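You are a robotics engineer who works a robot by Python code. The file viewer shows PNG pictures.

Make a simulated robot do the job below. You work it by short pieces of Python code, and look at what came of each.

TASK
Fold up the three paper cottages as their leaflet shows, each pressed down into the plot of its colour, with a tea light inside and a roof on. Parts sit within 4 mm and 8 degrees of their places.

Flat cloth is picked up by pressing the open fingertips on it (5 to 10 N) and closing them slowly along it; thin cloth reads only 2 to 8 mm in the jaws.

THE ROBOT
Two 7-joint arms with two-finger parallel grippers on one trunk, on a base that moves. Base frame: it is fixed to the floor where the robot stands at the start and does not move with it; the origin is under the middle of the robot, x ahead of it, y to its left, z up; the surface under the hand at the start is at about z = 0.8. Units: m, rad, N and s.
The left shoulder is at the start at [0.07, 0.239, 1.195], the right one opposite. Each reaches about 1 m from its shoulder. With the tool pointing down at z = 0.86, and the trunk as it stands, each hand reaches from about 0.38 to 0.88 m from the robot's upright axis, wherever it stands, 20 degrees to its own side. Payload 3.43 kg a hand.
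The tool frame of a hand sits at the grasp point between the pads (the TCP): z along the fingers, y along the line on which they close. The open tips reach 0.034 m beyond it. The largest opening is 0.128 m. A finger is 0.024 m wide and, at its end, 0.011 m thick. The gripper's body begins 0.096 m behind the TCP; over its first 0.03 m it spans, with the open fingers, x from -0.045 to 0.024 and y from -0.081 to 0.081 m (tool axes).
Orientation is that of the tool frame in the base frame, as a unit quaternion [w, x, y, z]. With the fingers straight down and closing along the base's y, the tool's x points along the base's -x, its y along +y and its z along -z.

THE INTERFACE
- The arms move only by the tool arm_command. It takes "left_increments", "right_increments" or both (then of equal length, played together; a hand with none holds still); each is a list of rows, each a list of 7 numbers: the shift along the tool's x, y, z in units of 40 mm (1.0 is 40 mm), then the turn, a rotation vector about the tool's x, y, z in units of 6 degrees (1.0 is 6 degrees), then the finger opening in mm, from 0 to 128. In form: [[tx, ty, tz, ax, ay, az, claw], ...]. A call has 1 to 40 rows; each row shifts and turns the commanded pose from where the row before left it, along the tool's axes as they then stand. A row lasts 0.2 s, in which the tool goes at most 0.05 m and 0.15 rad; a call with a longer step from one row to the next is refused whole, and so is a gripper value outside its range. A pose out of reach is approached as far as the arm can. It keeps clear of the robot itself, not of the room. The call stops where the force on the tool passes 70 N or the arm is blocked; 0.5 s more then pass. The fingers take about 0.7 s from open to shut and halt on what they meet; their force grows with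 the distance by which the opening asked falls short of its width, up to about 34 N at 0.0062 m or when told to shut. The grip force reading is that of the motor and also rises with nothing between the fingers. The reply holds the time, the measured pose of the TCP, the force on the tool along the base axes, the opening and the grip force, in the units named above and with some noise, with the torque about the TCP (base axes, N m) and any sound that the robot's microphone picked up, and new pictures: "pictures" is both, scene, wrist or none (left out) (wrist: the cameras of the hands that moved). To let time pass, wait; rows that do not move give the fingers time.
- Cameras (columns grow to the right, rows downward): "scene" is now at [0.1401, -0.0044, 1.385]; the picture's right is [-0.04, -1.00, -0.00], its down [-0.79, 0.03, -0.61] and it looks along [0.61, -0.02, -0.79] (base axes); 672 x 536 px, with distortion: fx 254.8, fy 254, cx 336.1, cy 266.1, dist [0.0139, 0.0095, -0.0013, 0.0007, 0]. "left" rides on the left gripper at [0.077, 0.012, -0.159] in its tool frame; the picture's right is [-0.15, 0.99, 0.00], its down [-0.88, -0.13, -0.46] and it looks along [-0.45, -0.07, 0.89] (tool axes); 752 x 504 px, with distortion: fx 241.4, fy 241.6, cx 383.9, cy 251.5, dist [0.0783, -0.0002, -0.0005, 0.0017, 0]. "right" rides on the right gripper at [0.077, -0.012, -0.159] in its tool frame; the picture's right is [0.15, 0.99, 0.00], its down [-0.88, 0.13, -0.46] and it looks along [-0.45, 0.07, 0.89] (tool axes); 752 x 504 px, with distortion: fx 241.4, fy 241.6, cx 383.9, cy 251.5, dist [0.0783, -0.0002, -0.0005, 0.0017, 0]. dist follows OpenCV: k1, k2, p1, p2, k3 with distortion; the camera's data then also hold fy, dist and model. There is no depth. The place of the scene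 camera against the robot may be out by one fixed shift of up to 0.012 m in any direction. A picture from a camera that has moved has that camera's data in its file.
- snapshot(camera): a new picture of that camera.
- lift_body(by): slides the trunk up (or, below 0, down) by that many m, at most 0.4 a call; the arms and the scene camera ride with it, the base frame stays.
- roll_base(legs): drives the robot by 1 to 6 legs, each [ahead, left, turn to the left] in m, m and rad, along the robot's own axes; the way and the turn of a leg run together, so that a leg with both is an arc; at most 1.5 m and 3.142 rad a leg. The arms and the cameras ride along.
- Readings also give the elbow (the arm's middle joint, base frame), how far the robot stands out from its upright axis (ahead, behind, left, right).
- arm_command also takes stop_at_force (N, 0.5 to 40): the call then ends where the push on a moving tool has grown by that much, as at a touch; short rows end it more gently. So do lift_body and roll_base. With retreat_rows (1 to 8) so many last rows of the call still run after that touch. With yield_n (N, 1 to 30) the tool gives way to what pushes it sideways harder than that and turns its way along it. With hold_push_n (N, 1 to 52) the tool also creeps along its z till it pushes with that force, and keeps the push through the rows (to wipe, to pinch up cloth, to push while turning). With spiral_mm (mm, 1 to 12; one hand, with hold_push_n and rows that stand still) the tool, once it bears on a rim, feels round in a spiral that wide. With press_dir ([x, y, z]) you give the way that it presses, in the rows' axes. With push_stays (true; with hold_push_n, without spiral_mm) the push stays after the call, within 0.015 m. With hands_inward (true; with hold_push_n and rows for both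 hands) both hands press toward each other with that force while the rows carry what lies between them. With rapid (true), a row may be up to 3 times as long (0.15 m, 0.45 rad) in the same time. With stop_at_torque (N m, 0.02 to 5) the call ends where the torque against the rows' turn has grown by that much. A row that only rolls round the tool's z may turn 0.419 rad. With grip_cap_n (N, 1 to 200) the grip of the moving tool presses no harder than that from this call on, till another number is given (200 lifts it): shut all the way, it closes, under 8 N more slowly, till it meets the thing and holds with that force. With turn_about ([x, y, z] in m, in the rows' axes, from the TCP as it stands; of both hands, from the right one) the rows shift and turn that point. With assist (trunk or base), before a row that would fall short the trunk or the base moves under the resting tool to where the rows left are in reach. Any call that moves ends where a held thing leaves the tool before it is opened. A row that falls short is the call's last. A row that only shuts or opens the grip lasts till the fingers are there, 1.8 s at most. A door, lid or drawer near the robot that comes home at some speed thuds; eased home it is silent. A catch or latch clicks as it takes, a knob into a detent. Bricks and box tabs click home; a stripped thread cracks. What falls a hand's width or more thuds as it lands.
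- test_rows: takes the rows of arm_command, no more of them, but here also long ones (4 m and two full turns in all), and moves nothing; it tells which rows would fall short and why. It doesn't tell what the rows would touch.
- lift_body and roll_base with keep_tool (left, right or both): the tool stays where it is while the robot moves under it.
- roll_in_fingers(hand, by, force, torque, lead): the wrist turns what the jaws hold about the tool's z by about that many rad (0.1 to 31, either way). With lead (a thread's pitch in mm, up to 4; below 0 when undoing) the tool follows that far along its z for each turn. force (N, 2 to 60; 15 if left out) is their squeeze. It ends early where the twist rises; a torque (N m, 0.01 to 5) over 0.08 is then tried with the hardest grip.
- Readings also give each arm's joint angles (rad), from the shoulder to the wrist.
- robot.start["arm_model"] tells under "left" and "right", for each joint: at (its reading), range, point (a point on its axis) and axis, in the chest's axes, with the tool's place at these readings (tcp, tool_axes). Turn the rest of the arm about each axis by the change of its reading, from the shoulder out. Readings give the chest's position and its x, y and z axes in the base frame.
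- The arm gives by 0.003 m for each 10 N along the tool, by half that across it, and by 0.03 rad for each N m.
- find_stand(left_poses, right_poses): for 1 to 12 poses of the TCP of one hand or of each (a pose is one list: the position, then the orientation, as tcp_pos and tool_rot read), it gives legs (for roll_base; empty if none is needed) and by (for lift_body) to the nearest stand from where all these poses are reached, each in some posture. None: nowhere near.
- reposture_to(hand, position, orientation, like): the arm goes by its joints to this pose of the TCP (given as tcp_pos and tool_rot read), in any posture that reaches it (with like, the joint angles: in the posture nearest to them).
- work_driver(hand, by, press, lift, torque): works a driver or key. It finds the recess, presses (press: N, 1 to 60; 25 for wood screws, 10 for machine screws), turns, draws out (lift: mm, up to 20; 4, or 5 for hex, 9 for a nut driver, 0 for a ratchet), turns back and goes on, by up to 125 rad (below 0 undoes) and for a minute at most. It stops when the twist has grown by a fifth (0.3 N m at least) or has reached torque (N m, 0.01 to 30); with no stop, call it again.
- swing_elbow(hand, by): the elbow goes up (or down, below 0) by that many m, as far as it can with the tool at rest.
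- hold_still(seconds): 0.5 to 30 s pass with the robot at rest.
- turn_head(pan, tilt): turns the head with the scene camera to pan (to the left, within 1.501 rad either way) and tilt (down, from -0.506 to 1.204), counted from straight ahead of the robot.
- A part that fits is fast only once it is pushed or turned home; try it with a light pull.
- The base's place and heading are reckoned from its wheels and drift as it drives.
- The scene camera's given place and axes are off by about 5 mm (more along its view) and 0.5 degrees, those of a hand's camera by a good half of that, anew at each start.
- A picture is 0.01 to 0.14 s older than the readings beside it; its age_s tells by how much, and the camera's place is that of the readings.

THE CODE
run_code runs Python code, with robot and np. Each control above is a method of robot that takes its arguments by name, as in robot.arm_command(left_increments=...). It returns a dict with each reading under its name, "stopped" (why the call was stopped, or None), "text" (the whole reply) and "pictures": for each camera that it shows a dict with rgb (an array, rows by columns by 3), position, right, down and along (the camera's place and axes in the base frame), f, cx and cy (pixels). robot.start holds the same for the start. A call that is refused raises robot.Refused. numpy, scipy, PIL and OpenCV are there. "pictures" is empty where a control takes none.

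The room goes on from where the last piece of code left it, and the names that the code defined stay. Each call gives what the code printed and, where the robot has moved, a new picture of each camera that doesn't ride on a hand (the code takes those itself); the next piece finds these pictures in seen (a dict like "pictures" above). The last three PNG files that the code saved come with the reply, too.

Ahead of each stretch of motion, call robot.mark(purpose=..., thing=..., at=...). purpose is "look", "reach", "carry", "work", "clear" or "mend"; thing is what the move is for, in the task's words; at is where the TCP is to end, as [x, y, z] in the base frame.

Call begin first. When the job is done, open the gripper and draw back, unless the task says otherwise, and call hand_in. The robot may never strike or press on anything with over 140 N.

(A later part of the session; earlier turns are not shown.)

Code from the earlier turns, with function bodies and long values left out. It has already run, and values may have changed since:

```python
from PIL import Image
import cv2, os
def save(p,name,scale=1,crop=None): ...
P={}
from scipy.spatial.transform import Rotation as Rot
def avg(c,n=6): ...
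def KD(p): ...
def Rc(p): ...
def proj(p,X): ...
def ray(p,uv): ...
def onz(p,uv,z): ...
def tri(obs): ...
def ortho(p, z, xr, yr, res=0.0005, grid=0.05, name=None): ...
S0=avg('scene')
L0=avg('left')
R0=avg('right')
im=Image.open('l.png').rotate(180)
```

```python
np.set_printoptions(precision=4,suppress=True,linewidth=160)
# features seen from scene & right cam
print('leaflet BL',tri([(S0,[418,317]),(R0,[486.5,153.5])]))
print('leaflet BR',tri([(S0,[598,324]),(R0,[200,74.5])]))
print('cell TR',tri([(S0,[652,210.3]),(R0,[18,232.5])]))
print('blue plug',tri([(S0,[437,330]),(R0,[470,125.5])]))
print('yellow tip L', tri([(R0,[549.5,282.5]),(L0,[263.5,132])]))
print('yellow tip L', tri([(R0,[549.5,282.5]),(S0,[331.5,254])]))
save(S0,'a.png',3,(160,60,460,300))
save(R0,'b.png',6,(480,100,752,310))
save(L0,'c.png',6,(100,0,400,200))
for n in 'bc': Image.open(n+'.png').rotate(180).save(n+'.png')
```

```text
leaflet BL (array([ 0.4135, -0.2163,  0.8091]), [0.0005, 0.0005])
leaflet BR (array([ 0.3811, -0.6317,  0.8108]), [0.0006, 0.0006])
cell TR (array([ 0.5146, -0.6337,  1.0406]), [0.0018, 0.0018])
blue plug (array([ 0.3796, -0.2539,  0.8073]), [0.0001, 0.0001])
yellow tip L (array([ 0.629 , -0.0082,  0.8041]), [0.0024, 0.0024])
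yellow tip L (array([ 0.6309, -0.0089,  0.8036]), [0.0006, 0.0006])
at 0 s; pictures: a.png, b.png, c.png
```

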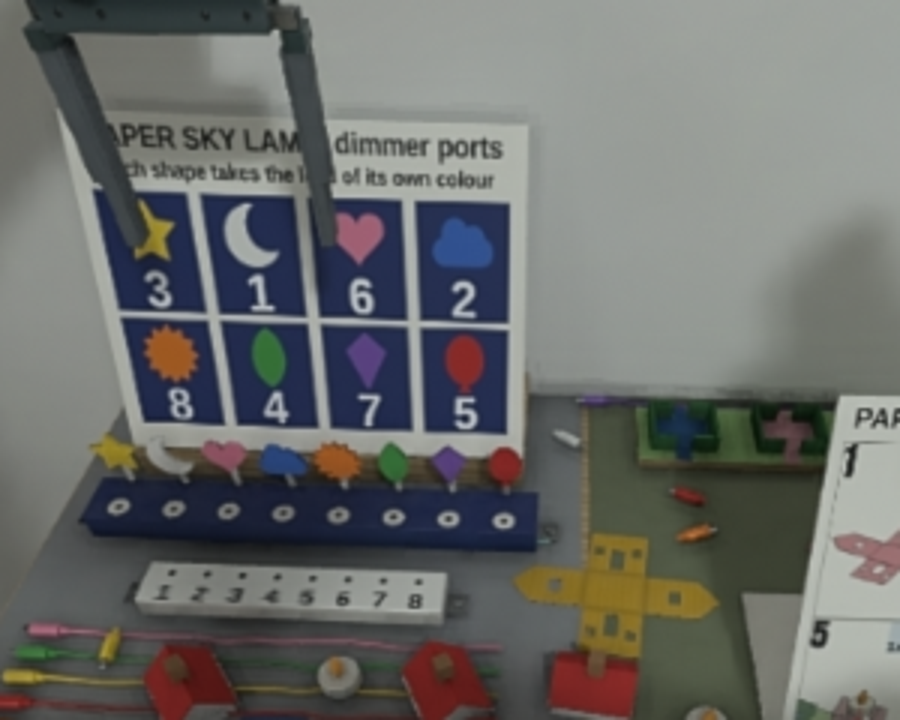

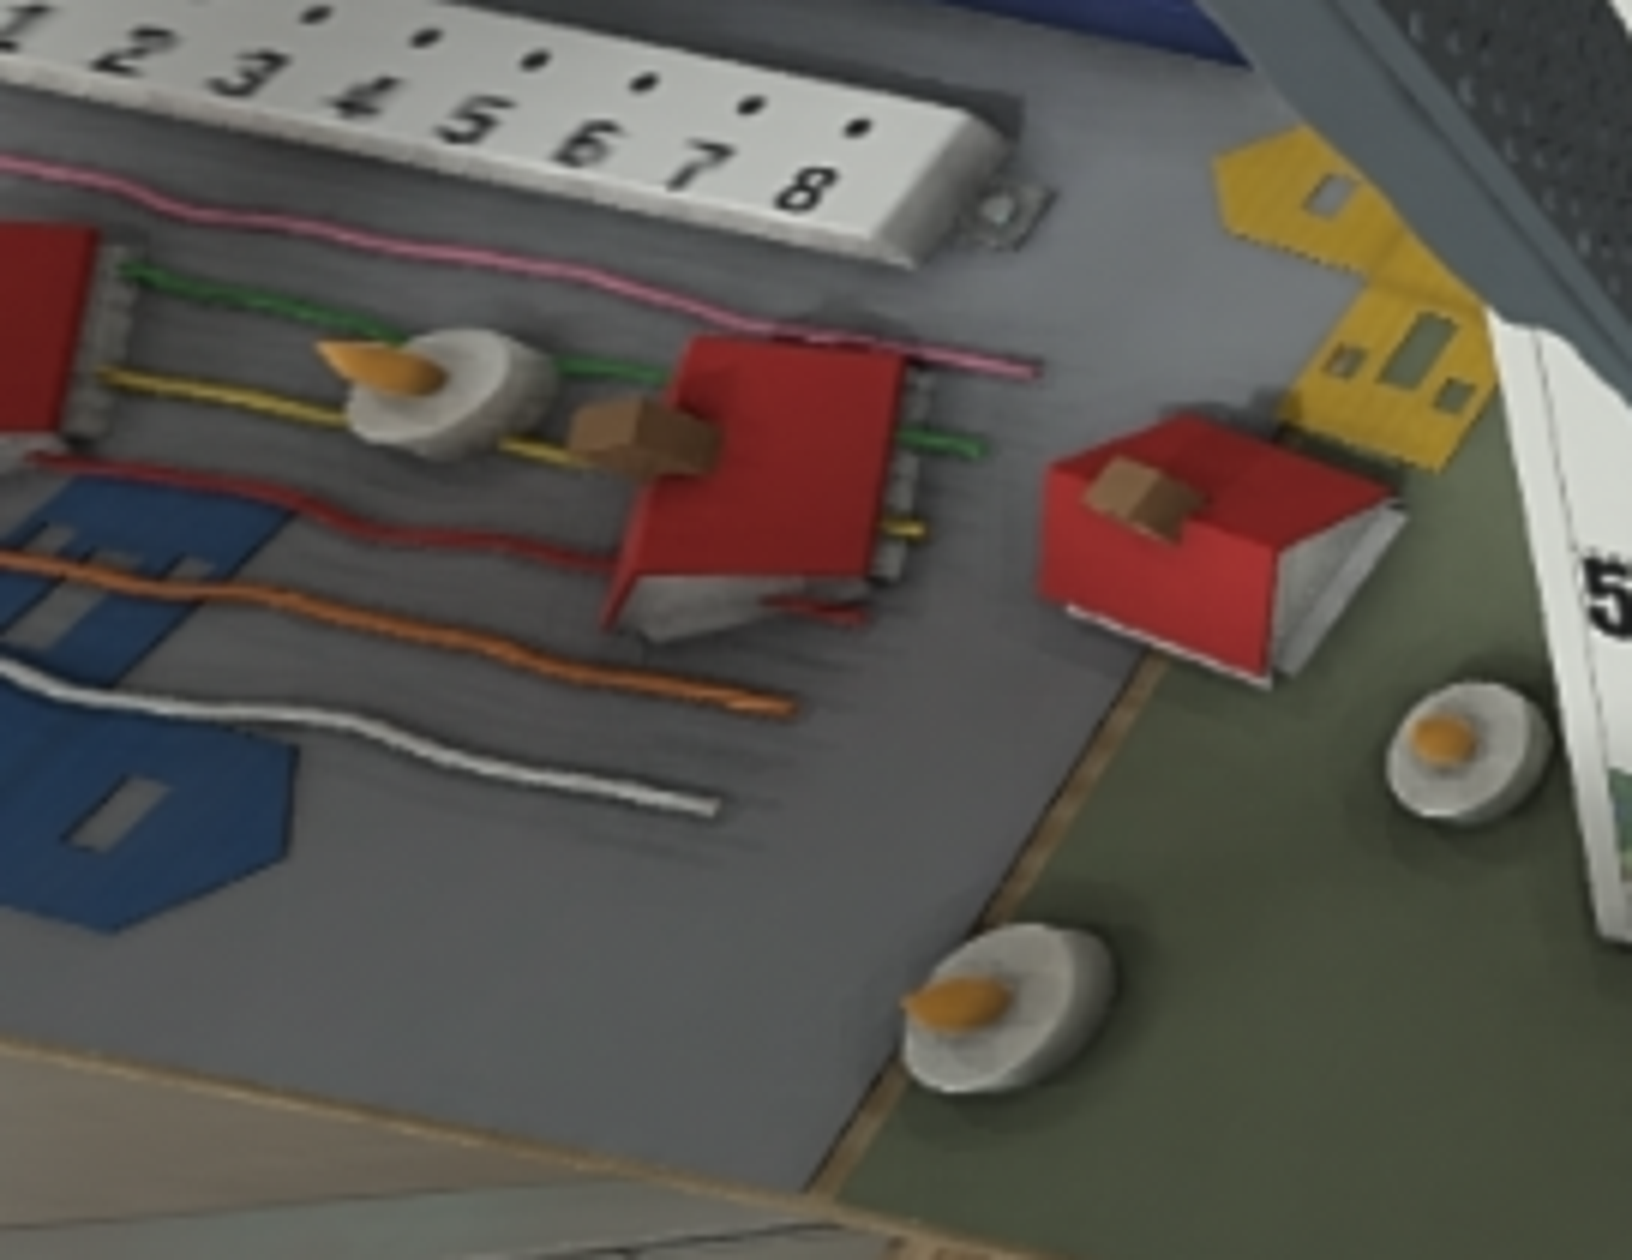

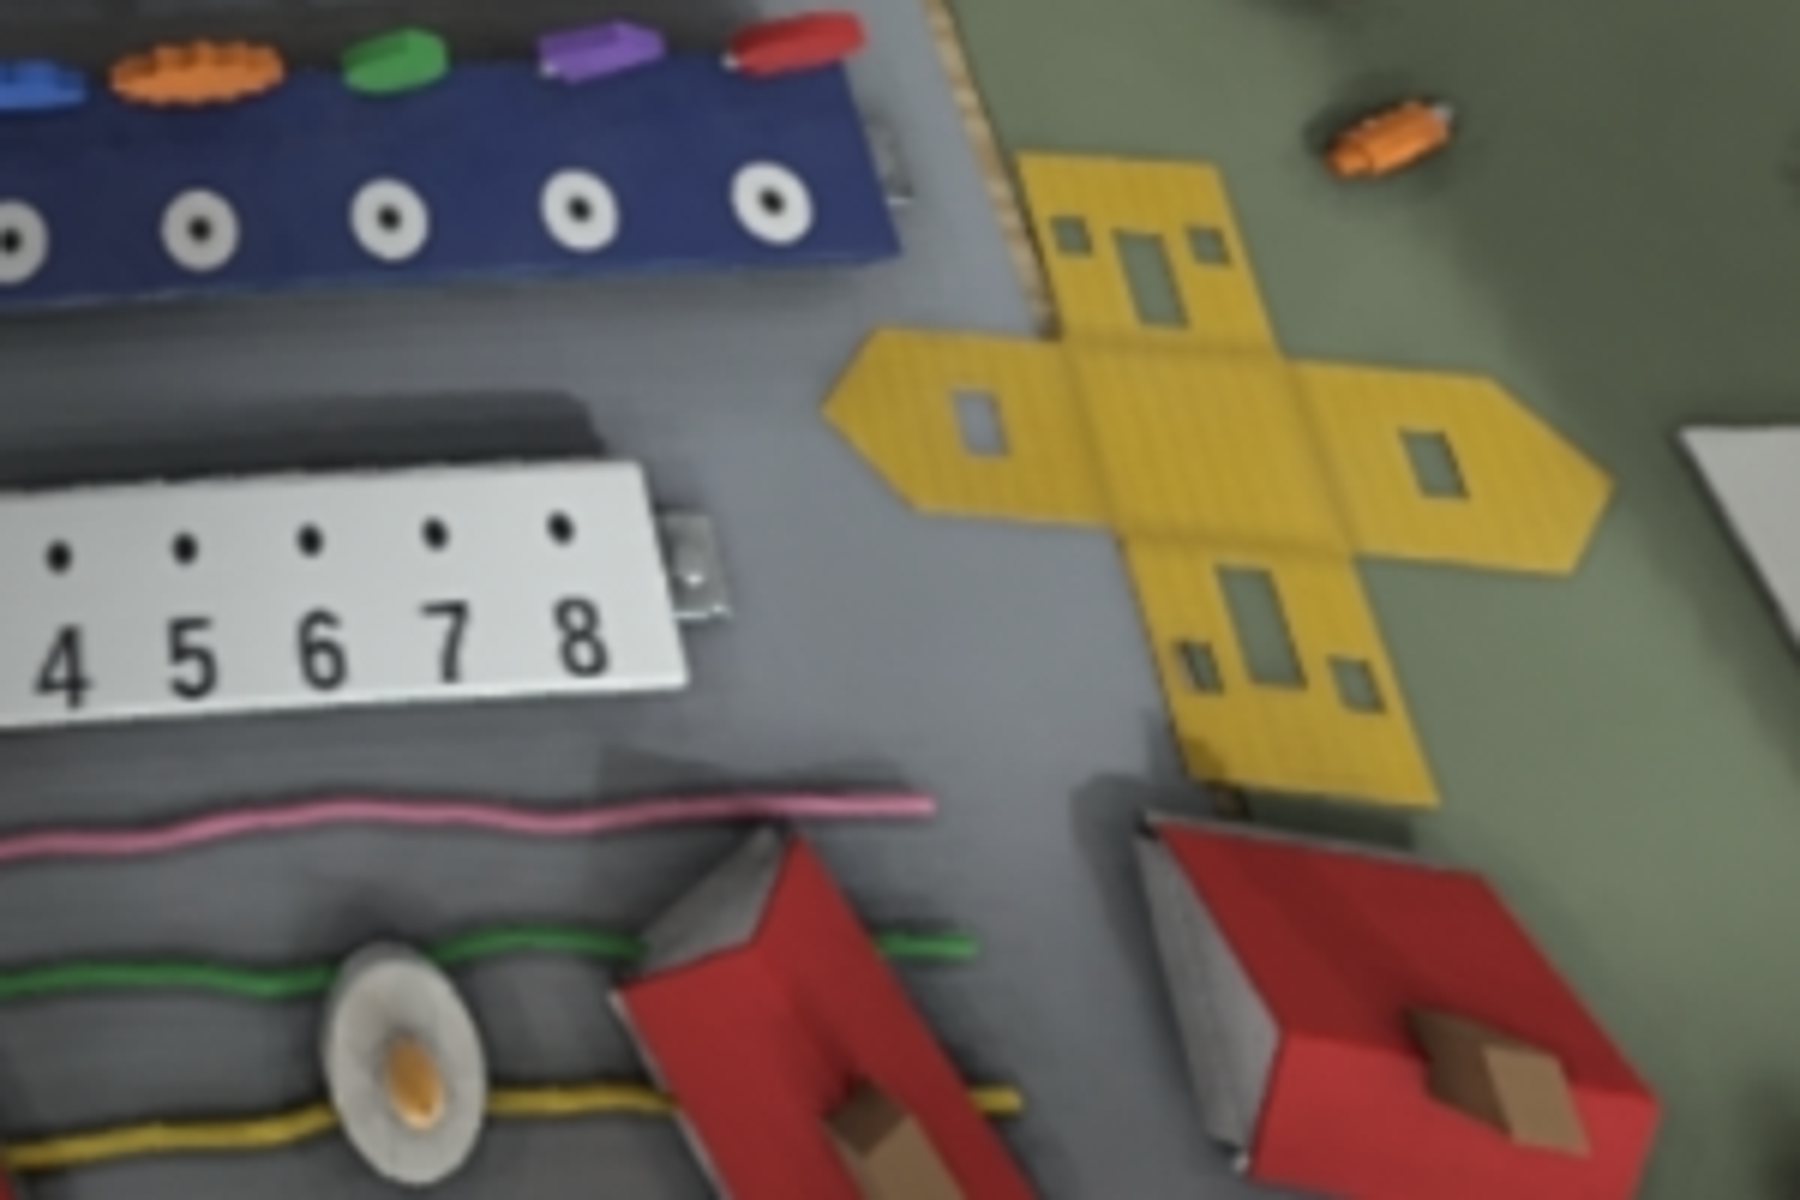

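```python
AM=robot.start['arm_model']
def q2R(q): return Rot.from_quat([q[1],q[2],q[3],q[0]]).as_matrix()
def R2q(R):
    q=Rot.from_matrix(R).as_quat(); return [q[3],q[0],q[1],q[2]]
RD=np.diag([-1.,1,-1])
def Rz(a): return Rot.from_euler('z',a,degrees=True).as_matrix()
def down(yaw): return Rz(yaw)@RD
def fk(h,q):
    m=AM[h]; R=np.eye(3); t=np.zeros(3); pts=[];axs=[]
    for i in range(7):
        p=R@np.array(m['point'][i])+t; a=R@np.array(m['axis'][i]); a/=np.linalg.norm(a)
        pts.append(p);axs.append(a)
        Q=Rot.from_rotvec(a*(q[i]-m['at'][i])).as_matrix()
        R=Q@R; t=Q@(t-p)+p
    return R@np.array(m['tcp'])+t, R@np.array(m['tool_axes']).T, np.array(pts), np.array(axs)
for h in ['left','right']:
    p,R,pts,_=fk(h,robot.start[h+'_joint angles']); print(p+robot.start['chest position'],R,np.linalg.norm(pts[3]-pts[1]),np.linalg.norm(pts[5]-pts[3]))
print(proj(S0,np.array([[0.562,-0.228,1.067],[0.53,-0.643,1.067]])))
def pose(p,yaw): return list(p)+list(R2q(down(yaw)))
PS=[pose([0.835,-0.22,0.86],-5),pose([0.81,-0.465,0.86],-5),pose([0.81,-0.465,0.97],-5),pose([0.65,-0.48,0.835],-20),pose([0.38,-0.08,0.85],0),pose([0.36,0.22,0.835],0),pose([0.515,0.28,0.87],0),pose([0.6,-0.11,0.835],0)]
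r=robot.find_stand(left_poses=PS); print(r['text'])
r=robot.find_stand(right_poses=PS); print(r['text'])
r=robot.find_stand(right_poses=PS[:4]); print(r['text'])
```

```text
[0.7158 0.1943 1.1382] [[-1.     -0.0007  0.0088]
 [-0.0007  1.     -0.0023]
 [-0.0088 -0.0023 -1.    ]] 0.42959690600231126 0.33823556780737807
[ 0.4699 -0.3716  1.0743] [[-1.      0.0012  0.0085]
 [ 0.0012  1.     -0.0006]
 [-0.0085 -0.0006 -1.    ]] 0.4295855087066401 0.3381588389960921
[[439.6325 192.1061]
 [667.2906 193.5759]]
legs: [[0.3, -0.375, 0.0]]
by: 0.2
legs: [[0.15, -0.075, 0.0], [0.0, 0.0, 0.262]]
by: 0.1
legs: [[0.225, 0.0, 0.0]]
by: 0.0
at 0 s; pictures: scene
```

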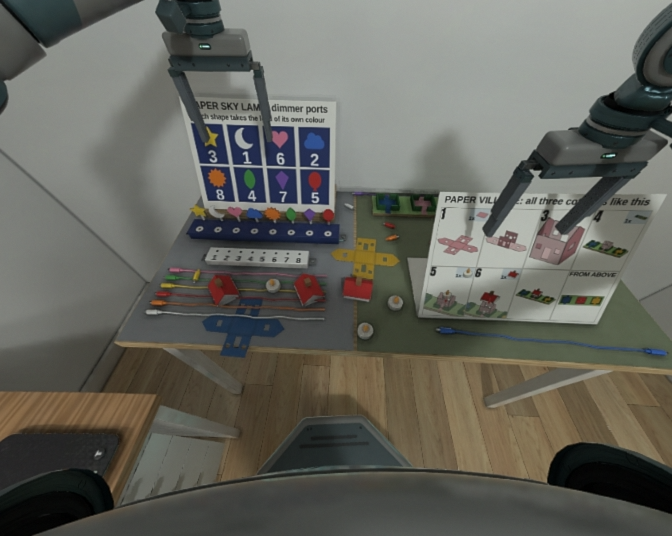

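```python
def ik(h,chest,p,R,q0,head=0.,iters=150):
    Rb=Rz(np.degrees(head)); pl=Rb.T@(np.array(p)-chest); Rl=Rb.T@R
    q=np.array(q0,float); rg=np.array(AM[h]['range'])
    for _ in range(iters):
        pp,RR,pts,ax=fk(h,q)
        e=np.r_[pl-pp,0.3*Rot.from_matrix(Rl@RR.T).as_rotvec()]
        if np.linalg.norm(e)<2e-4: break
        J=np.r_[np.cross(ax,pp-pts).T,0.3*ax.T]
        dq=J.T@np.linalg.solve(J@J.T+1e-4*np.eye(6),e)
        s=np.abs(dq).max(); dq*=min(1,0.2/s)
        q=np.clip(q+dq,rg[:,0]+0.03,rg[:,1]-0.03)
    return q,np.linalg.norm(e),pts@Rb.T+chest
LB=np.array([[0.4135,-0.216,0.81],[0.381,-0.632,0.81]]);LT=np.array([[0.562,-0.228,1.067],[0.53,-0.643,1.067]])
uu,vv=np.meshgrid(np.linspace(0,1,43),np.linspace(0,1,31))
LEAF=((1-vv)[...,None]*(LB[0]+uu[...,None]*(LB[1]-LB[0]))+vv[...,None]*(LT[0]+uu[...,None]*(LT[1]-LT[0]))).reshape(-1,3)
def segd(a,b,X):
    t=np.clip((X-a)@(b-a)/((b-a)@(b-a)),0,1); return np.linalg.norm(X-(a+t[:,None]*(b-a)),axis=1).min()
def clr(pts): return min(segd(pts[1],pts[3],LEAF),segd(pts[3],pts[5],LEAF))
T={'bplot':([0.835,-0.22,0.85],-5),'pplot':([0.82,-0.345,0.85],-5),'yplot':([0.81,-0.465,0.85],-5),'yplotH':([0.81,-0.465,1.0],-5),'pnet':([0.65,-0.48,0.835],-70),'pnet2':([0.68,-0.41,0.835],20),'tl':([0.38,-0.08,0.85],0),'bnet':([0.36,0.22,0.835],0),'roof':([0.515,0.28,0.87],0),'ynet':([0.6,-0.11,0.835],0)}
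for h,st in [('left',(0.14,-0.3,0.08)),('left',(0.14,-0.35,0.12)),('right',(0.12,0.0,0.1)),('right',(0.14,0.05,0.1))]:
    print(h,st); chest=np.array([0.005,0,1.195])+st
    for k,(p,y) in T.items():
        q,e,pts=ik(h,chest,p,down(y),robot.start[h+'_joint angles'])
        print('  ',k,round(e,3),q.round(2),'elbow',pts[3].round(2),'clr',round(clr(pts),3))
```

```text
left (0.14, -0.3, 0.08)
   bplot 0.0 [ 1.34  0.27 -1.7   1.19 -1.71  1.31 -2.28] elbow [0.62 0.02 1.18] clr 0.22
   pplot 0.0 [ 1.34  0.02 -1.72  1.03 -1.69  1.32 -2.19] elbow [ 0.63 -0.08  1.17] clr 0.161
   yplot 0.0 [ 1.31 -0.3  -1.72  0.63 -1.66  1.33 -2.27] elbow [ 0.6  -0.22  1.17] clr 0.107
   yplotH 0.0 [ 1.53 -0.22 -1.64  0.85 -1.55  1.5  -2.16] elbow [ 0.62 -0.19  1.26] clr 0.202
   pnet 0.0 [ 1.3  -0.15 -1.8   1.34 -1.8   1.34 -2.81] elbow [ 0.61 -0.15  1.16] clr 0.088
   pnet2 0.0 [ 1.31  0.01 -1.79  1.44 -1.8   1.32 -1.3 ] elbow [ 0.62 -0.09  1.16] clr 0.102
   tl 0.105 [ 1.09  0.88 -2.    2.48 -2.42  1.53 -1.25] elbow [0.47 0.25 1.13] clr 0.184
   bnet 0.0 [ 1.18  1.79 -2.03  2.31 -2.15  0.93 -2.45] elbow [0.14 0.36 1.29] clr 0.442
   roof 0.0 [ 1.31  1.59 -1.81  1.96 -1.77  1.11 -2.73] elbow [0.23 0.37 1.26] clr 0.442
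   ynet 0.0 [ 1.27  0.74 -1.81  2.1  -2.    1.32 -1.7 ] elbow [0.53 0.21 1.17] clr 0.124
left (0.14, -0.35, 0.12)
   bplot 0.0 [ 1.29  0.34 -1.71  1.17 -1.73  1.25 -2.35] elbow [0.61 0.   1.2 ] clr 0.212
   pplot 0.0 [ 1.28  0.11 -1.73  1.07 -1.73  1.27 -2.23] elbow [ 0.62 -0.09  1.19] clr 0.161
   yplot 0.0 [ 1.26 -0.17 -1.74  0.77 -1.7   1.28 -2.24] elbow [ 0.61 -0.21  1.19] clr 0.127
   yplotH 0.0 [ 1.48 -0.09 -1.67  1.01 -1.6   1.45 -2.12] elbow [ 0.63 -0.18  1.28] clr 0.222
   pnet 0.0 [ 1.24 -0.04 -1.83  1.42 -1.86  1.29 -2.81] elbow [ 0.61 -0.16  1.17] clr 0.093
   pnet2 0.0 [ 1.25  0.11 -1.81  1.49 -1.87  1.28 -1.33] elbow [ 0.62 -0.09  1.18] clr 0.103
   tl 0.056 [ 0.99  1.05 -2.01  2.48 -2.53  1.39 -1.44] elbow [0.4  0.25 1.17] clr 0.206
   bnet 0.0 [ 1.15  1.76 -2.08  2.12 -2.09  0.78 -2.58] elbow [0.16 0.32 1.32] clr 0.447
   roof 0.0 [ 1.25  1.57 -1.86  1.78 -1.71  0.98 -2.89] elbow [0.24 0.32 1.3 ] clr 0.447
   ynet 0.0 [ 1.2   0.84 -1.83  2.05 -2.06  1.24 -1.81] elbow [0.5  0.19 1.2 ] clr 0.124
right (0.12, 0.0, 0.1)
   bplot 0.0 [ 1.06  0.44 -1.18  1.15 -2.05  1.53 -2.42] elbow [ 0.55 -0.39  1.11] clr 0.047
   pplot 0.0 [ 1.03  0.64 -1.12  1.19 -2.    1.51 -2.59] elbow [ 0.51 -0.47  1.12] clr 0.05
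   yplot 0.0 [ 1.01  0.76 -1.08  1.07 -1.96  1.46 -2.82] elbow [ 0.48 -0.51  1.14] clr 0.058
   yplotH 0.0 [ 1.19  0.84 -1.03  1.24 -1.89  1.72 -2.74] elbow [ 0.48 -0.54  1.2 ] clr 0.136
   pnet 0.0 [ 0.76  1.12 -1.07  1.67 -1.93  1.36 -1.42] elbow [ 0.35 -0.61  1.15] clr 0.033
   pnet2 0.0 [ 0.83  0.98 -1.12  1.67 -1.97  1.43 -2.87] elbow [ 0.39 -0.58  1.13] clr 0.032
   tl 0.0 [ 0.72  0.46 -1.56  2.47 -2.36  1.91 -1.27] elbow [ 0.45 -0.4   1.  ] clr 0.047
   bnet 0.0 [ 0.84 -0.28 -1.72  1.78 -2.24  1.77 -1.1 ] elbow [ 0.49 -0.09  1.02] clr 0.142
   roof 0.0 [ 1.02 -0.36 -1.55  1.35 -2.12  1.66 -1.47] elbow [ 0.52 -0.06  1.09] clr 0.174
   ynet 0.0 [ 0.87  0.53 -1.31  1.96 -2.16  1.67 -1.82] elbow [ 0.49 -0.43  1.06] clr 0.003
right (0.14, 0.05, 0.1)
   bplot 0.0 [ 1.03  0.55 -1.15  1.25 -2.03  1.53 -2.44] elbow [ 0.54 -0.39  1.11] clr 0.046
   pplot 0.0 [ 0.99  0.73 -1.1   1.24 -1.98  1.49 -2.64] elbow [ 0.5  -0.45  1.13] clr 0.053
   yplot 0.0 [ 0.99  0.84 -1.06  1.07 -1.93  1.44 -2.9 ] elbow [ 0.48 -0.49  1.14] clr 0.062
   yplotH 0.0 [ 1.16  0.92 -1.01  1.24 -1.88  1.7  -2.82] elbow [ 0.48 -0.51  1.2 ] clr 0.14
   pnet 0.0 [ 0.73  1.2  -1.07  1.64 -1.87  1.29 -1.51] elbow [ 0.34 -0.58  1.17] clr 0.038
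   pnet2 0.0 [ 0.79  1.08 -1.1   1.67 -1.93  1.37 -2.95] elbow [ 0.38 -0.55  1.15] clr 0.038
   tl 0.041 [ 0.65  0.6  -1.54  2.48 -2.43  1.9  -1.33] elbow [ 0.44 -0.4   1.  ] clr 0.063
   bnet 0.0 [ 0.81 -0.19 -1.74  1.95 -2.27  1.83 -1.03] elbow [ 0.51 -0.08  1.01] clr 0.147
   roof 0.0 [ 0.99 -0.24 -1.55  1.57 -2.14  1.72 -1.38] elbow [ 0.55 -0.05  1.07] clr 0.168
   ynet 0.0 [ 0.82  0.66 -1.28  2.06 -2.17  1.65 -1.85] elbow [ 0.48 -0.43  1.06] clr 0.006
at 0 s; pictures: none, as the robot has not moved
```

```python
print('legs',onz(S0,[[487,403],[238,392]],0.0))
print('table edge',onz(S0,[[116,342],[356,353],[671,368]],0.80))
print('back edge',onz(S0,[[340,192],[430,193]],0.80), onz(L0,[[0,296],[150,288.5],[225,283]],0.80))
robot.mark(purpose="look",thing="floor to the right of the robot",at=[0.7206,0.1934,1.1303])
r=robot.turn_head(pan=-1.3,tilt=0.95)
```

```text
legs [[ 0.3394 -0.7355  0.    ]
 [ 0.4308  0.4712  0.    ]]
table edge [[ 0.3835  0.4987  0.8   ]
 [ 0.3342 -0.0569  0.8   ]
 [ 0.2851 -0.7202  0.8   ]]
back edge [[ 0.933  -0.0487  0.8   ]
 [ 0.9127 -0.3792  0.8   ]] [[ 0.8798 -0.6714  0.8   ]
 [ 0.9095 -0.382   0.8   ]
 [ 0.921  -0.2159  0.8   ]]
at 2 s; pictures: scene
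```

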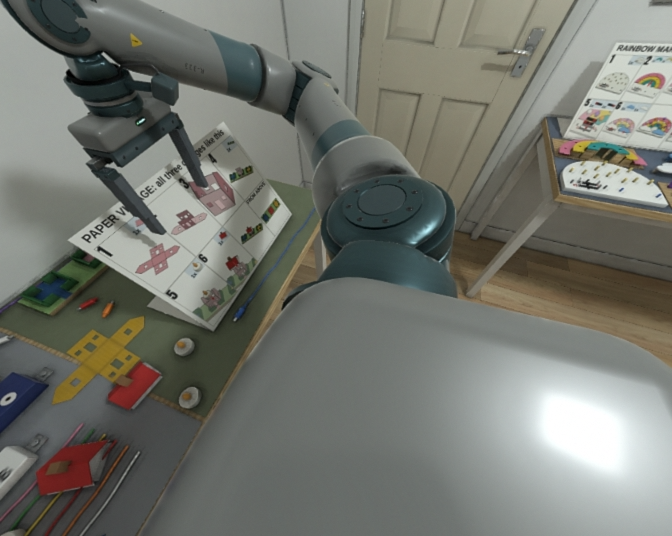

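```python
S1=seen['scene']
print(onz(S1,[[470,293],[473,238],[672,290],[318,270]],0.0)); print(onz(S1,[[557,196],[543,119],[672,218]],0.78))
print(onz(S1,[[0,313],[80,255],[305,188]],0.80))
ortho(S1,0.80,(0.28,0.98),(-0.85,0.25),0.0008,0.1,'a.png')
T['bplot']=([0.835,-0.22,0.85],-5)
for h,st,hd in [('left',(0.10,-0.30,0.12),-15),('left',(0.11,-0.33,0.15),-10),('left',(0.08,-0.28,0.12),-20),('left',(0.13,-0.36,0.17),-4.5)]:
    print(h,st,hd); chest=np.array([0.005,0,1.195])+st
    for k,(p,y) in T.items():
        q,e,pts=ik(h,chest,p,down(y),robot.start[h+'_joint angles'],np.radians(hd))
        print('  ',k,round(e,3),q.round(2),'elbow',pts[3].round(2),'clr',round(clr(pts),3))
```

```text
[[-0.5135 -1.0588  0.    ]
 [-0.5447 -1.5398 -0.    ]
 [-1.6505 -1.4051  0.    ]
 [ 0.4444 -0.9695  0.    ]]
[[-0.4808 -1.0019  0.78  ]
 [-0.5275 -1.5963  0.78  ]
 [-0.7905 -0.9664  0.78  ]]
[[ 0.9175 -0.1315  0.8   ]
 [ 0.8933 -0.3213  0.8   ]
 [ 0.3875 -0.7833  0.8   ]]
left (0.1, -0.3, 0.12) -15
   bplot 0.0 [ 1.28  0.58 -1.7   1.25 -1.72  1.23 -2.26] elbow [0.63 0.02 1.2 ] clr 0.227
   pplot 0.0 [ 1.29  0.34 -1.71  1.12 -1.72  1.25 -2.14] elbow [ 0.64 -0.08  1.2 ] clr 0.178
   yplot 0.0 [ 1.28  0.05 -1.7   0.8  -1.68  1.27 -2.18] elbow [ 0.62 -0.2   1.19] clr 0.138
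   yplotH 0.0 [ 1.49  0.14 -1.66  1.04 -1.59  1.45 -2.06] elbow [ 0.65 -0.17  1.28] clr 0.229
   pnet 0.0 [ 1.26  0.15 -1.79  1.42 -1.85  1.27 -2.76] elbow [ 0.63 -0.16  1.18] clr 0.1
   pnet2 0.0 [ 1.26  0.3  -1.78  1.5  -1.86  1.26 -1.25] elbow [ 0.64 -0.09  1.18] clr 0.116
   tl 0.079 [ 0.95  1.12 -2.04  2.48 -2.62  1.39 -1.19] elbow [0.49 0.23 1.18] clr 0.197
   bnet 0.0 [ 1.19  1.95 -2.28  2.21 -2.27  0.68 -2.34] elbow [0.21 0.34 1.35] clr 0.439
   roof 0.0 [ 1.3   1.82 -2.01  1.88 -1.75  0.89 -2.77] elbow [0.26 0.34 1.32] clr 0.439
   ynet 0.0 [ 1.18  1.02 -1.83  2.1  -2.08  1.19 -1.67] elbow [0.54 0.19 1.21] clr 0.124
left (0.11, -0.33, 0.15) -10
   bplot 0.0 [ 1.24  0.49 -1.71  1.16 -1.73  1.19 -2.33] elbow [0.62 0.   1.21] clr 0.219
   pplot 0.0 [ 1.24  0.26 -1.72  1.05 -1.74  1.22 -2.21] elbow [ 0.63 -0.09  1.21] clr 0.171
   yplot 0.0 [ 1.23 -0.03 -1.72  0.74 -1.7   1.23 -2.24] elbow [ 0.61 -0.22  1.2 ] clr 0.14
   yplotH 0.0 [ 1.45  0.08 -1.67  1.03 -1.62  1.41 -2.09] elbow [ 0.64 -0.18  1.29] clr 0.239
   pnet 0.0 [ 1.21  0.1  -1.82  1.39 -1.88  1.24 -2.8 ] elbow [ 0.62 -0.16  1.19] clr 0.098
   pnet2 0.0 [ 1.21  0.25 -1.8   1.46 -1.89  1.23 -1.31] elbow [ 0.62 -0.1   1.19] clr 0.112
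   tl 0.026 [ 0.91  1.11 -2.03  2.48 -2.64  1.31 -1.31] elbow [0.45 0.23 1.2 ] clr 0.213
   bnet 0.0 [ 1.13  1.81 -2.25  2.09 -2.24  0.61 -2.37] elbow [0.22 0.32 1.36] clr 0.457
   roof 0.0 [ 1.22  1.68 -1.99  1.77 -1.71  0.82 -2.84] elbow [0.27 0.32 1.34] clr 0.457
   ynet 0.0 [ 1.14  0.96 -1.84  2.02 -2.11  1.15 -1.75] elbow [0.52 0.18 1.22] clr 0.124
left (0.08, -0.28, 0.12) -20
   bplot 0.0 [ 1.27  0.64 -1.69  1.23 -1.7   1.22 -2.25] elbow [0.63 0.02 1.21] clr 0.228
   pplot 0.0 [ 1.28  0.4  -1.7   1.09 -1.7   1.24 -2.15] elbow [ 0.64 -0.08  1.2 ] clr 0.178
   yplot 0.0 [ 1.28  0.1  -1.69  0.75 -1.66  1.26 -2.2 ] elbow [ 0.62 -0.21  1.19] clr 0.135
   yplotH 0.0 [ 1.49  0.2  -1.65  1.   -1.59  1.45 -2.07] elbow [ 0.65 -0.17  1.28] clr 0.228
   pnet 0.0 [ 1.26  0.21 -1.77  1.39 -1.83  1.26 -2.76] elbow [ 0.63 -0.16  1.18] clr 0.1
   pnet2 0.0 [ 1.26  0.36 -1.77  1.48 -1.84  1.25 -1.26] elbow [ 0.64 -0.09  1.19] clr 0.116
   tl 0.077 [ 0.95  1.14 -2.04  2.48 -2.61  1.37 -1.12] elbow [0.51 0.22 1.18] clr 0.196
   bnet 0.0 [ 1.2   2.   -2.33  2.22 -2.31  0.66 -2.25] elbow [0.22 0.35 1.35] clr 0.443
   roof 0.0 [ 1.32  1.89 -2.05  1.9  -1.76  0.87 -2.73] elbow [0.27 0.35 1.33] clr 0.443
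   ynet 0.0 [ 1.17  1.07 -1.83  2.09 -2.07  1.17 -1.64] elbow [0.55 0.19 1.22] clr 0.124
left (0.13, -0.36, 0.17) -4.5
   bplot 0.0 [ 1.21  0.42 -1.72  1.13 -1.75  1.17 -2.38] elbow [ 0.61 -0.01  1.22] clr 0.213
   pplot 0.0 [ 1.22  0.2  -1.74  1.04 -1.76  1.2  -2.25] elbow [ 0.62 -0.1   1.21] clr 0.168
   yplot 0.0 [ 1.2  -0.09 -1.74  0.75 -1.73  1.21 -2.26] elbow [ 0.61 -0.22  1.21] clr 0.145
   yplotH 0.0 [ 1.42  0.03 -1.69  1.06 -1.64  1.39 -2.1 ] elbow [ 0.64 -0.18  1.3 ] clr 0.245
   pnet 0.0 [ 1.18  0.05 -1.86  1.39 -1.92  1.23 -2.82] elbow [ 0.61 -0.17  1.2 ] clr 0.097
   pnet2 0.0 [ 1.18  0.2  -1.83  1.46 -1.93  1.22 -1.34] elbow [ 0.61 -0.1   1.2 ] clr 0.11
   tl 0.0 [ 0.88  1.11 -2.02  2.47 -2.65  1.26 -1.43] elbow [0.41 0.23 1.22] clr 0.221
   bnet 0.0 [ 1.08  1.71 -2.2   2.   -2.18  0.57 -2.46] elbow [0.21 0.3  1.36] clr 0.466
   roof 0.0 [ 1.17  1.57 -1.95  1.67 -1.67  0.8  -2.92] elbow [0.27 0.3  1.34] clr 0.466
   ynet 0.0 [ 1.11  0.9  -1.85  1.97 -2.13  1.13 -1.82] elbow [0.5  0.17 1.23] clr 0.124
at 2 s; pictures: a.png
```

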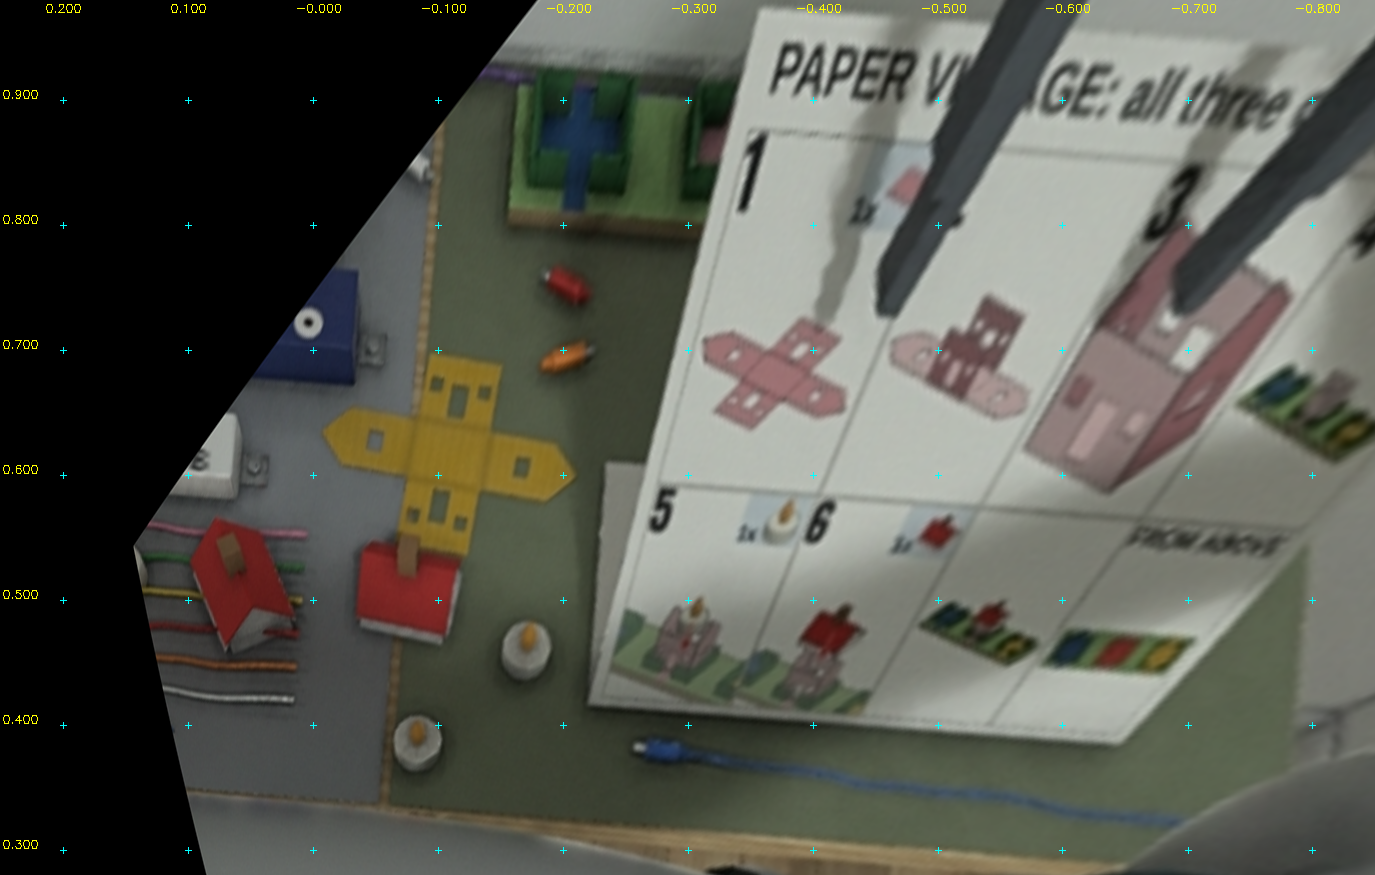

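```python
from scipy.spatial.transform import Slerp
print(robot.snapshot(camera='scene').keys())
LAST=dict(r)
def upd(r):
    global LAST
    LAST={**LAST,**r}; return r
def cur(h='left'): return np.array(LAST[h+'_tcp_pos'],float), q2R(LAST[h+'_tool_rot'])
def torows(p0,R0,ps,Rs,ws):
    rows=[]
    for p,R,w in zip(ps,Rs,ws):
        rows.append([*map(float,R0.T@(p-p0)/0.04),*map(float,Rot.from_matrix(R0.T@R).as_rotvec()/np.radians(6)),float(w)]); p0,R0=p,R
    return rows
def path(p0,R0,w0,wps,v=0.04,a=0.12,blend=0.03,nmin=2,ease=True):
    # wps: list of (pos,R,width); returns sampled poses on a rounded, eased path
    P=[np.array(p0,float)]+[np.array(w[0],float) for w in wps]; RR=[R0]+[w[1] for w in wps]; W=[w0]+[w[2] for w in wps]
    d=[max(np.linalg.norm(P[i+1]-P[i])/v,Rot.from_matrix(RR[i].T@RR[i+1]).magnitude()/a,1e-3) for i in range(len(wps))]
    s=np.r_[0,np.cumsum(d)]; L=s[-1]; P=np.array(P)
    sl=Slerp(s,Rot.from_matrix(np.array(RR)))
    def at(u):
        hw=min(blend/v,u,L-u)
        uu=np.clip(u+np.linspace(-hw,hw,15),0,L)
        return np.array([np.interp(uu,s,P[:,k]).mean() for k in range(3)]), sl(uu).mean().as_matrix(), np.interp(u,s,W)
    n=max(nmin,int(np.ceil(L+(2 if ease and L>1.5 else 0))))
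    sp=np.ones(n)
    if ease and n>=4:
        sp[0]=sp[-1]=0.3; sp[1]=min(sp[1],0.7); sp[-2]=min(sp[-2],0.7)
    u=np.cumsum(sp)/sp.sum()*L; u[-1]=L
    o=[at(min(x,L)) for x in u]
    return [x[0] for x in o],[x[1] for x in o],[x[2] for x in o]
WID={'left':128.,'right':128.}
def show(r,h='left'):
    p,R=cur(h); z=R[:,2]
    print('t',r.get('t'),'stopped',r.get('stopped'),'p',p,'yaw',round(np.degrees(np.arctan2(-R[0,1],R[1,1])),2),'zax',z.round(3),'F',r.get(h+'_ft_force'),'T',r.get(h+'_torque'),'w',r.get(h+'_width'),'gf',r.get(h+'_finger_force'))
    for l in r['text'].split('\n'):
        if not any(l.startswith(k) for k in ['t:','left_','right_','trunk travel','robot x','stands out','chest','head pan']): print('   >',l)
def move(wps,h='left',v=0.04,a=0.12,blend=0.03,tail=0,start=None,test=False,nmin=2,**kw):
    p0,R0=cur(h) if start is None else start
    ps,Rs,ws=path(p0,R0,WID[h],wps,v,a,blend,nmin)
    rows=torows(p0,R0,ps,Rs,ws)+[[0,0,0,0,0,0,float(ws[-1])]]*tail
    if test:
        print(len(rows),robot.test_rows(**{h+'_increments':rows[:40]})['text']); return
    for i in range(0,len(rows),40):
        r=upd(robot.arm_command(**{h+'_increments':rows[i:i+40]},**kw))
        if r['stopped']: break
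    WID[h]=float(ws[-1]); show(r,h); return r
robot.mark(purpose="reach",thing="pink paper cottage",at=[0.70,-0.33,1.05])
upd(robot.turn_head(pan=0.25,tilt=0.98))
r=upd(robot.lift_body(by=0.17)); show(r); print(r['right_tcp_pos'],r['chest position'])
```

```text
dict_keys(['stopped', 'text', 'taken', 'pictures'])
t 6.5 stopped None p [0.7207 0.1933 1.299 ] yaw 0.11 zax [-0.002  0.002 -1.   ] F [-0.2, -0.8, 0.0] T [0.02, -0.03, 0.04] w 0.1277 gf 0.1
[0.4742, -0.3721, 1.2377] [0.0062, -0.001, 1.364]
at 6 s; pictures: scene
```

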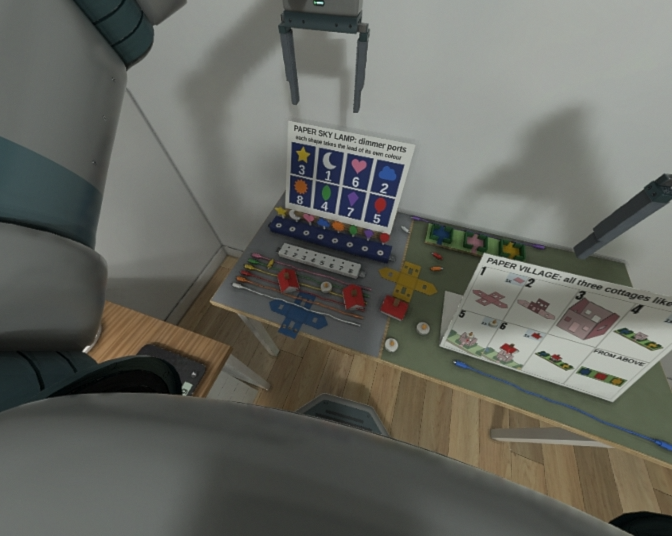

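```python
L1=avg('left',3); R1=avg('right',3); S2=avg('scene',3)
r=move([([0.56,0.11,1.20],down(0),100)],v=0.045)
r=upd(robot.roll_base(legs=[[0.105,-0.345,-0.078]])); show(r); print(r['robot x, y, heading'],r['right_tcp_pos'],r['chest position'],r['left_elbow'])
L2=avg('left'); R2=avg('right'); S3=avg('scene')
save(L2,'l.png',2); save(R2,'r.png',2)
```

```text
t 9.4 stopped None p [0.5604 0.1128 1.2012] yaw -0.0 zax [ 0.004 -0.002 -1.   ] F [-0.5, -0.7, -0.4] T [0.0, -0.02, -0.01] w 0.0999 gf 0.1
   > left joints allow a turn about the tool's z of: [1.222, -4.887]
t 12.2 stopped None p [ 0.6582 -0.2892  1.2009] yaw -5.27 zax [ 0.002 -0.002 -1.   ] F [-0.3, 0.5, -0.1] T [0.0, -0.05, -0.02] w 0.0999 gf 0.1
[0.0918, -0.347, -0.09] [0.5285, -0.7609, 1.2374] [0.0955, -0.3513, 1.3634] [0.5768, 0.0443, 1.4183]
at 12 s; pictures: scene, l.png, r.png
```

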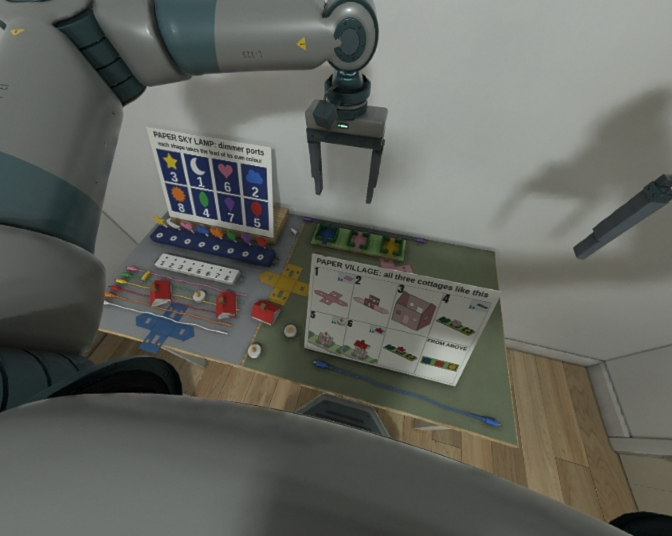

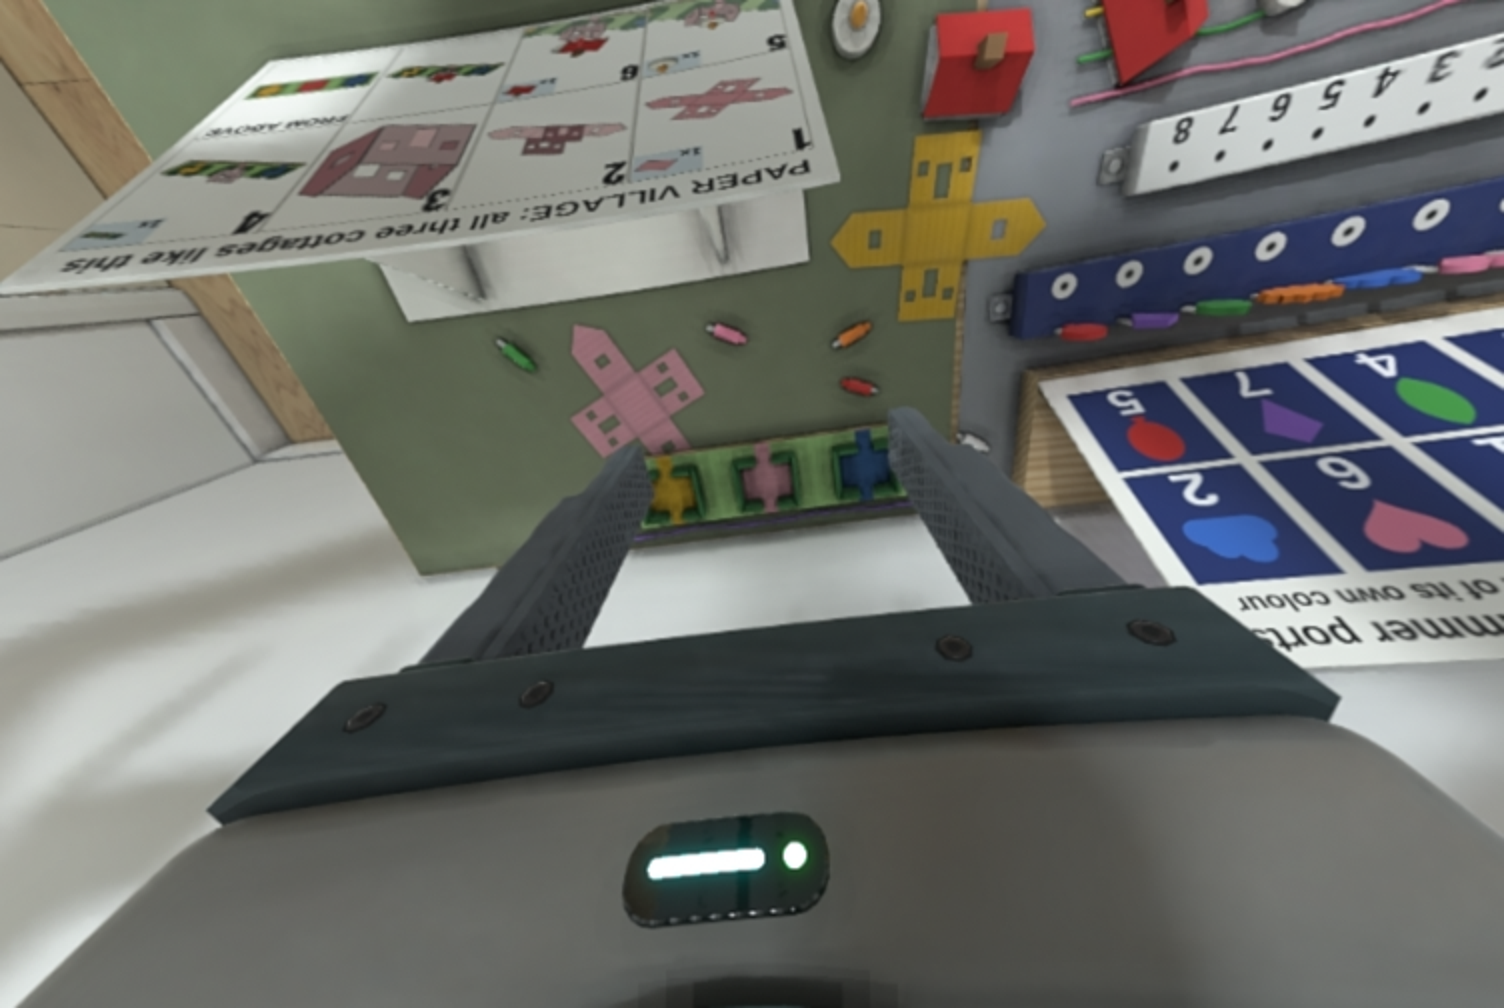

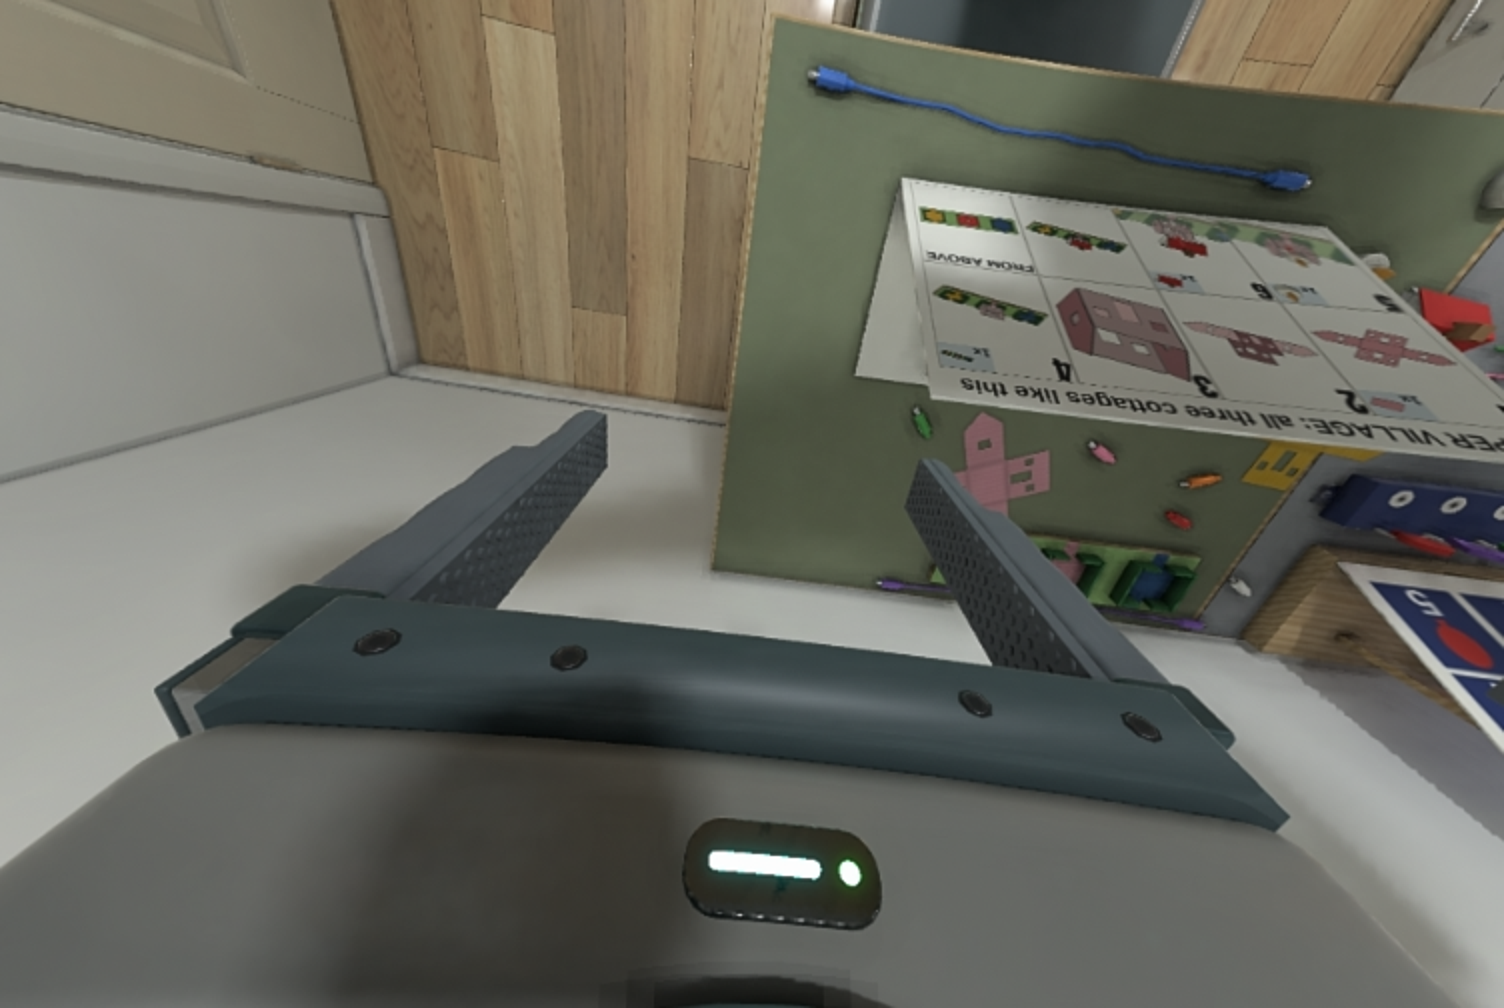

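```python
ortho(L2,0.803,(0.50,0.95),(-0.65,0.05),0.0005,0.05,'a.png')
ortho(S3,0.803,(0.28,0.95),(-0.65,0.45),0.0008,0.05,'b.png')
save(L2,'c.png',7,(270,150,480,280)); Image.open('c.png').rotate(180).save('c.png')
```

```text
at 12 s; pictures: a.png, b.png, c.png
```

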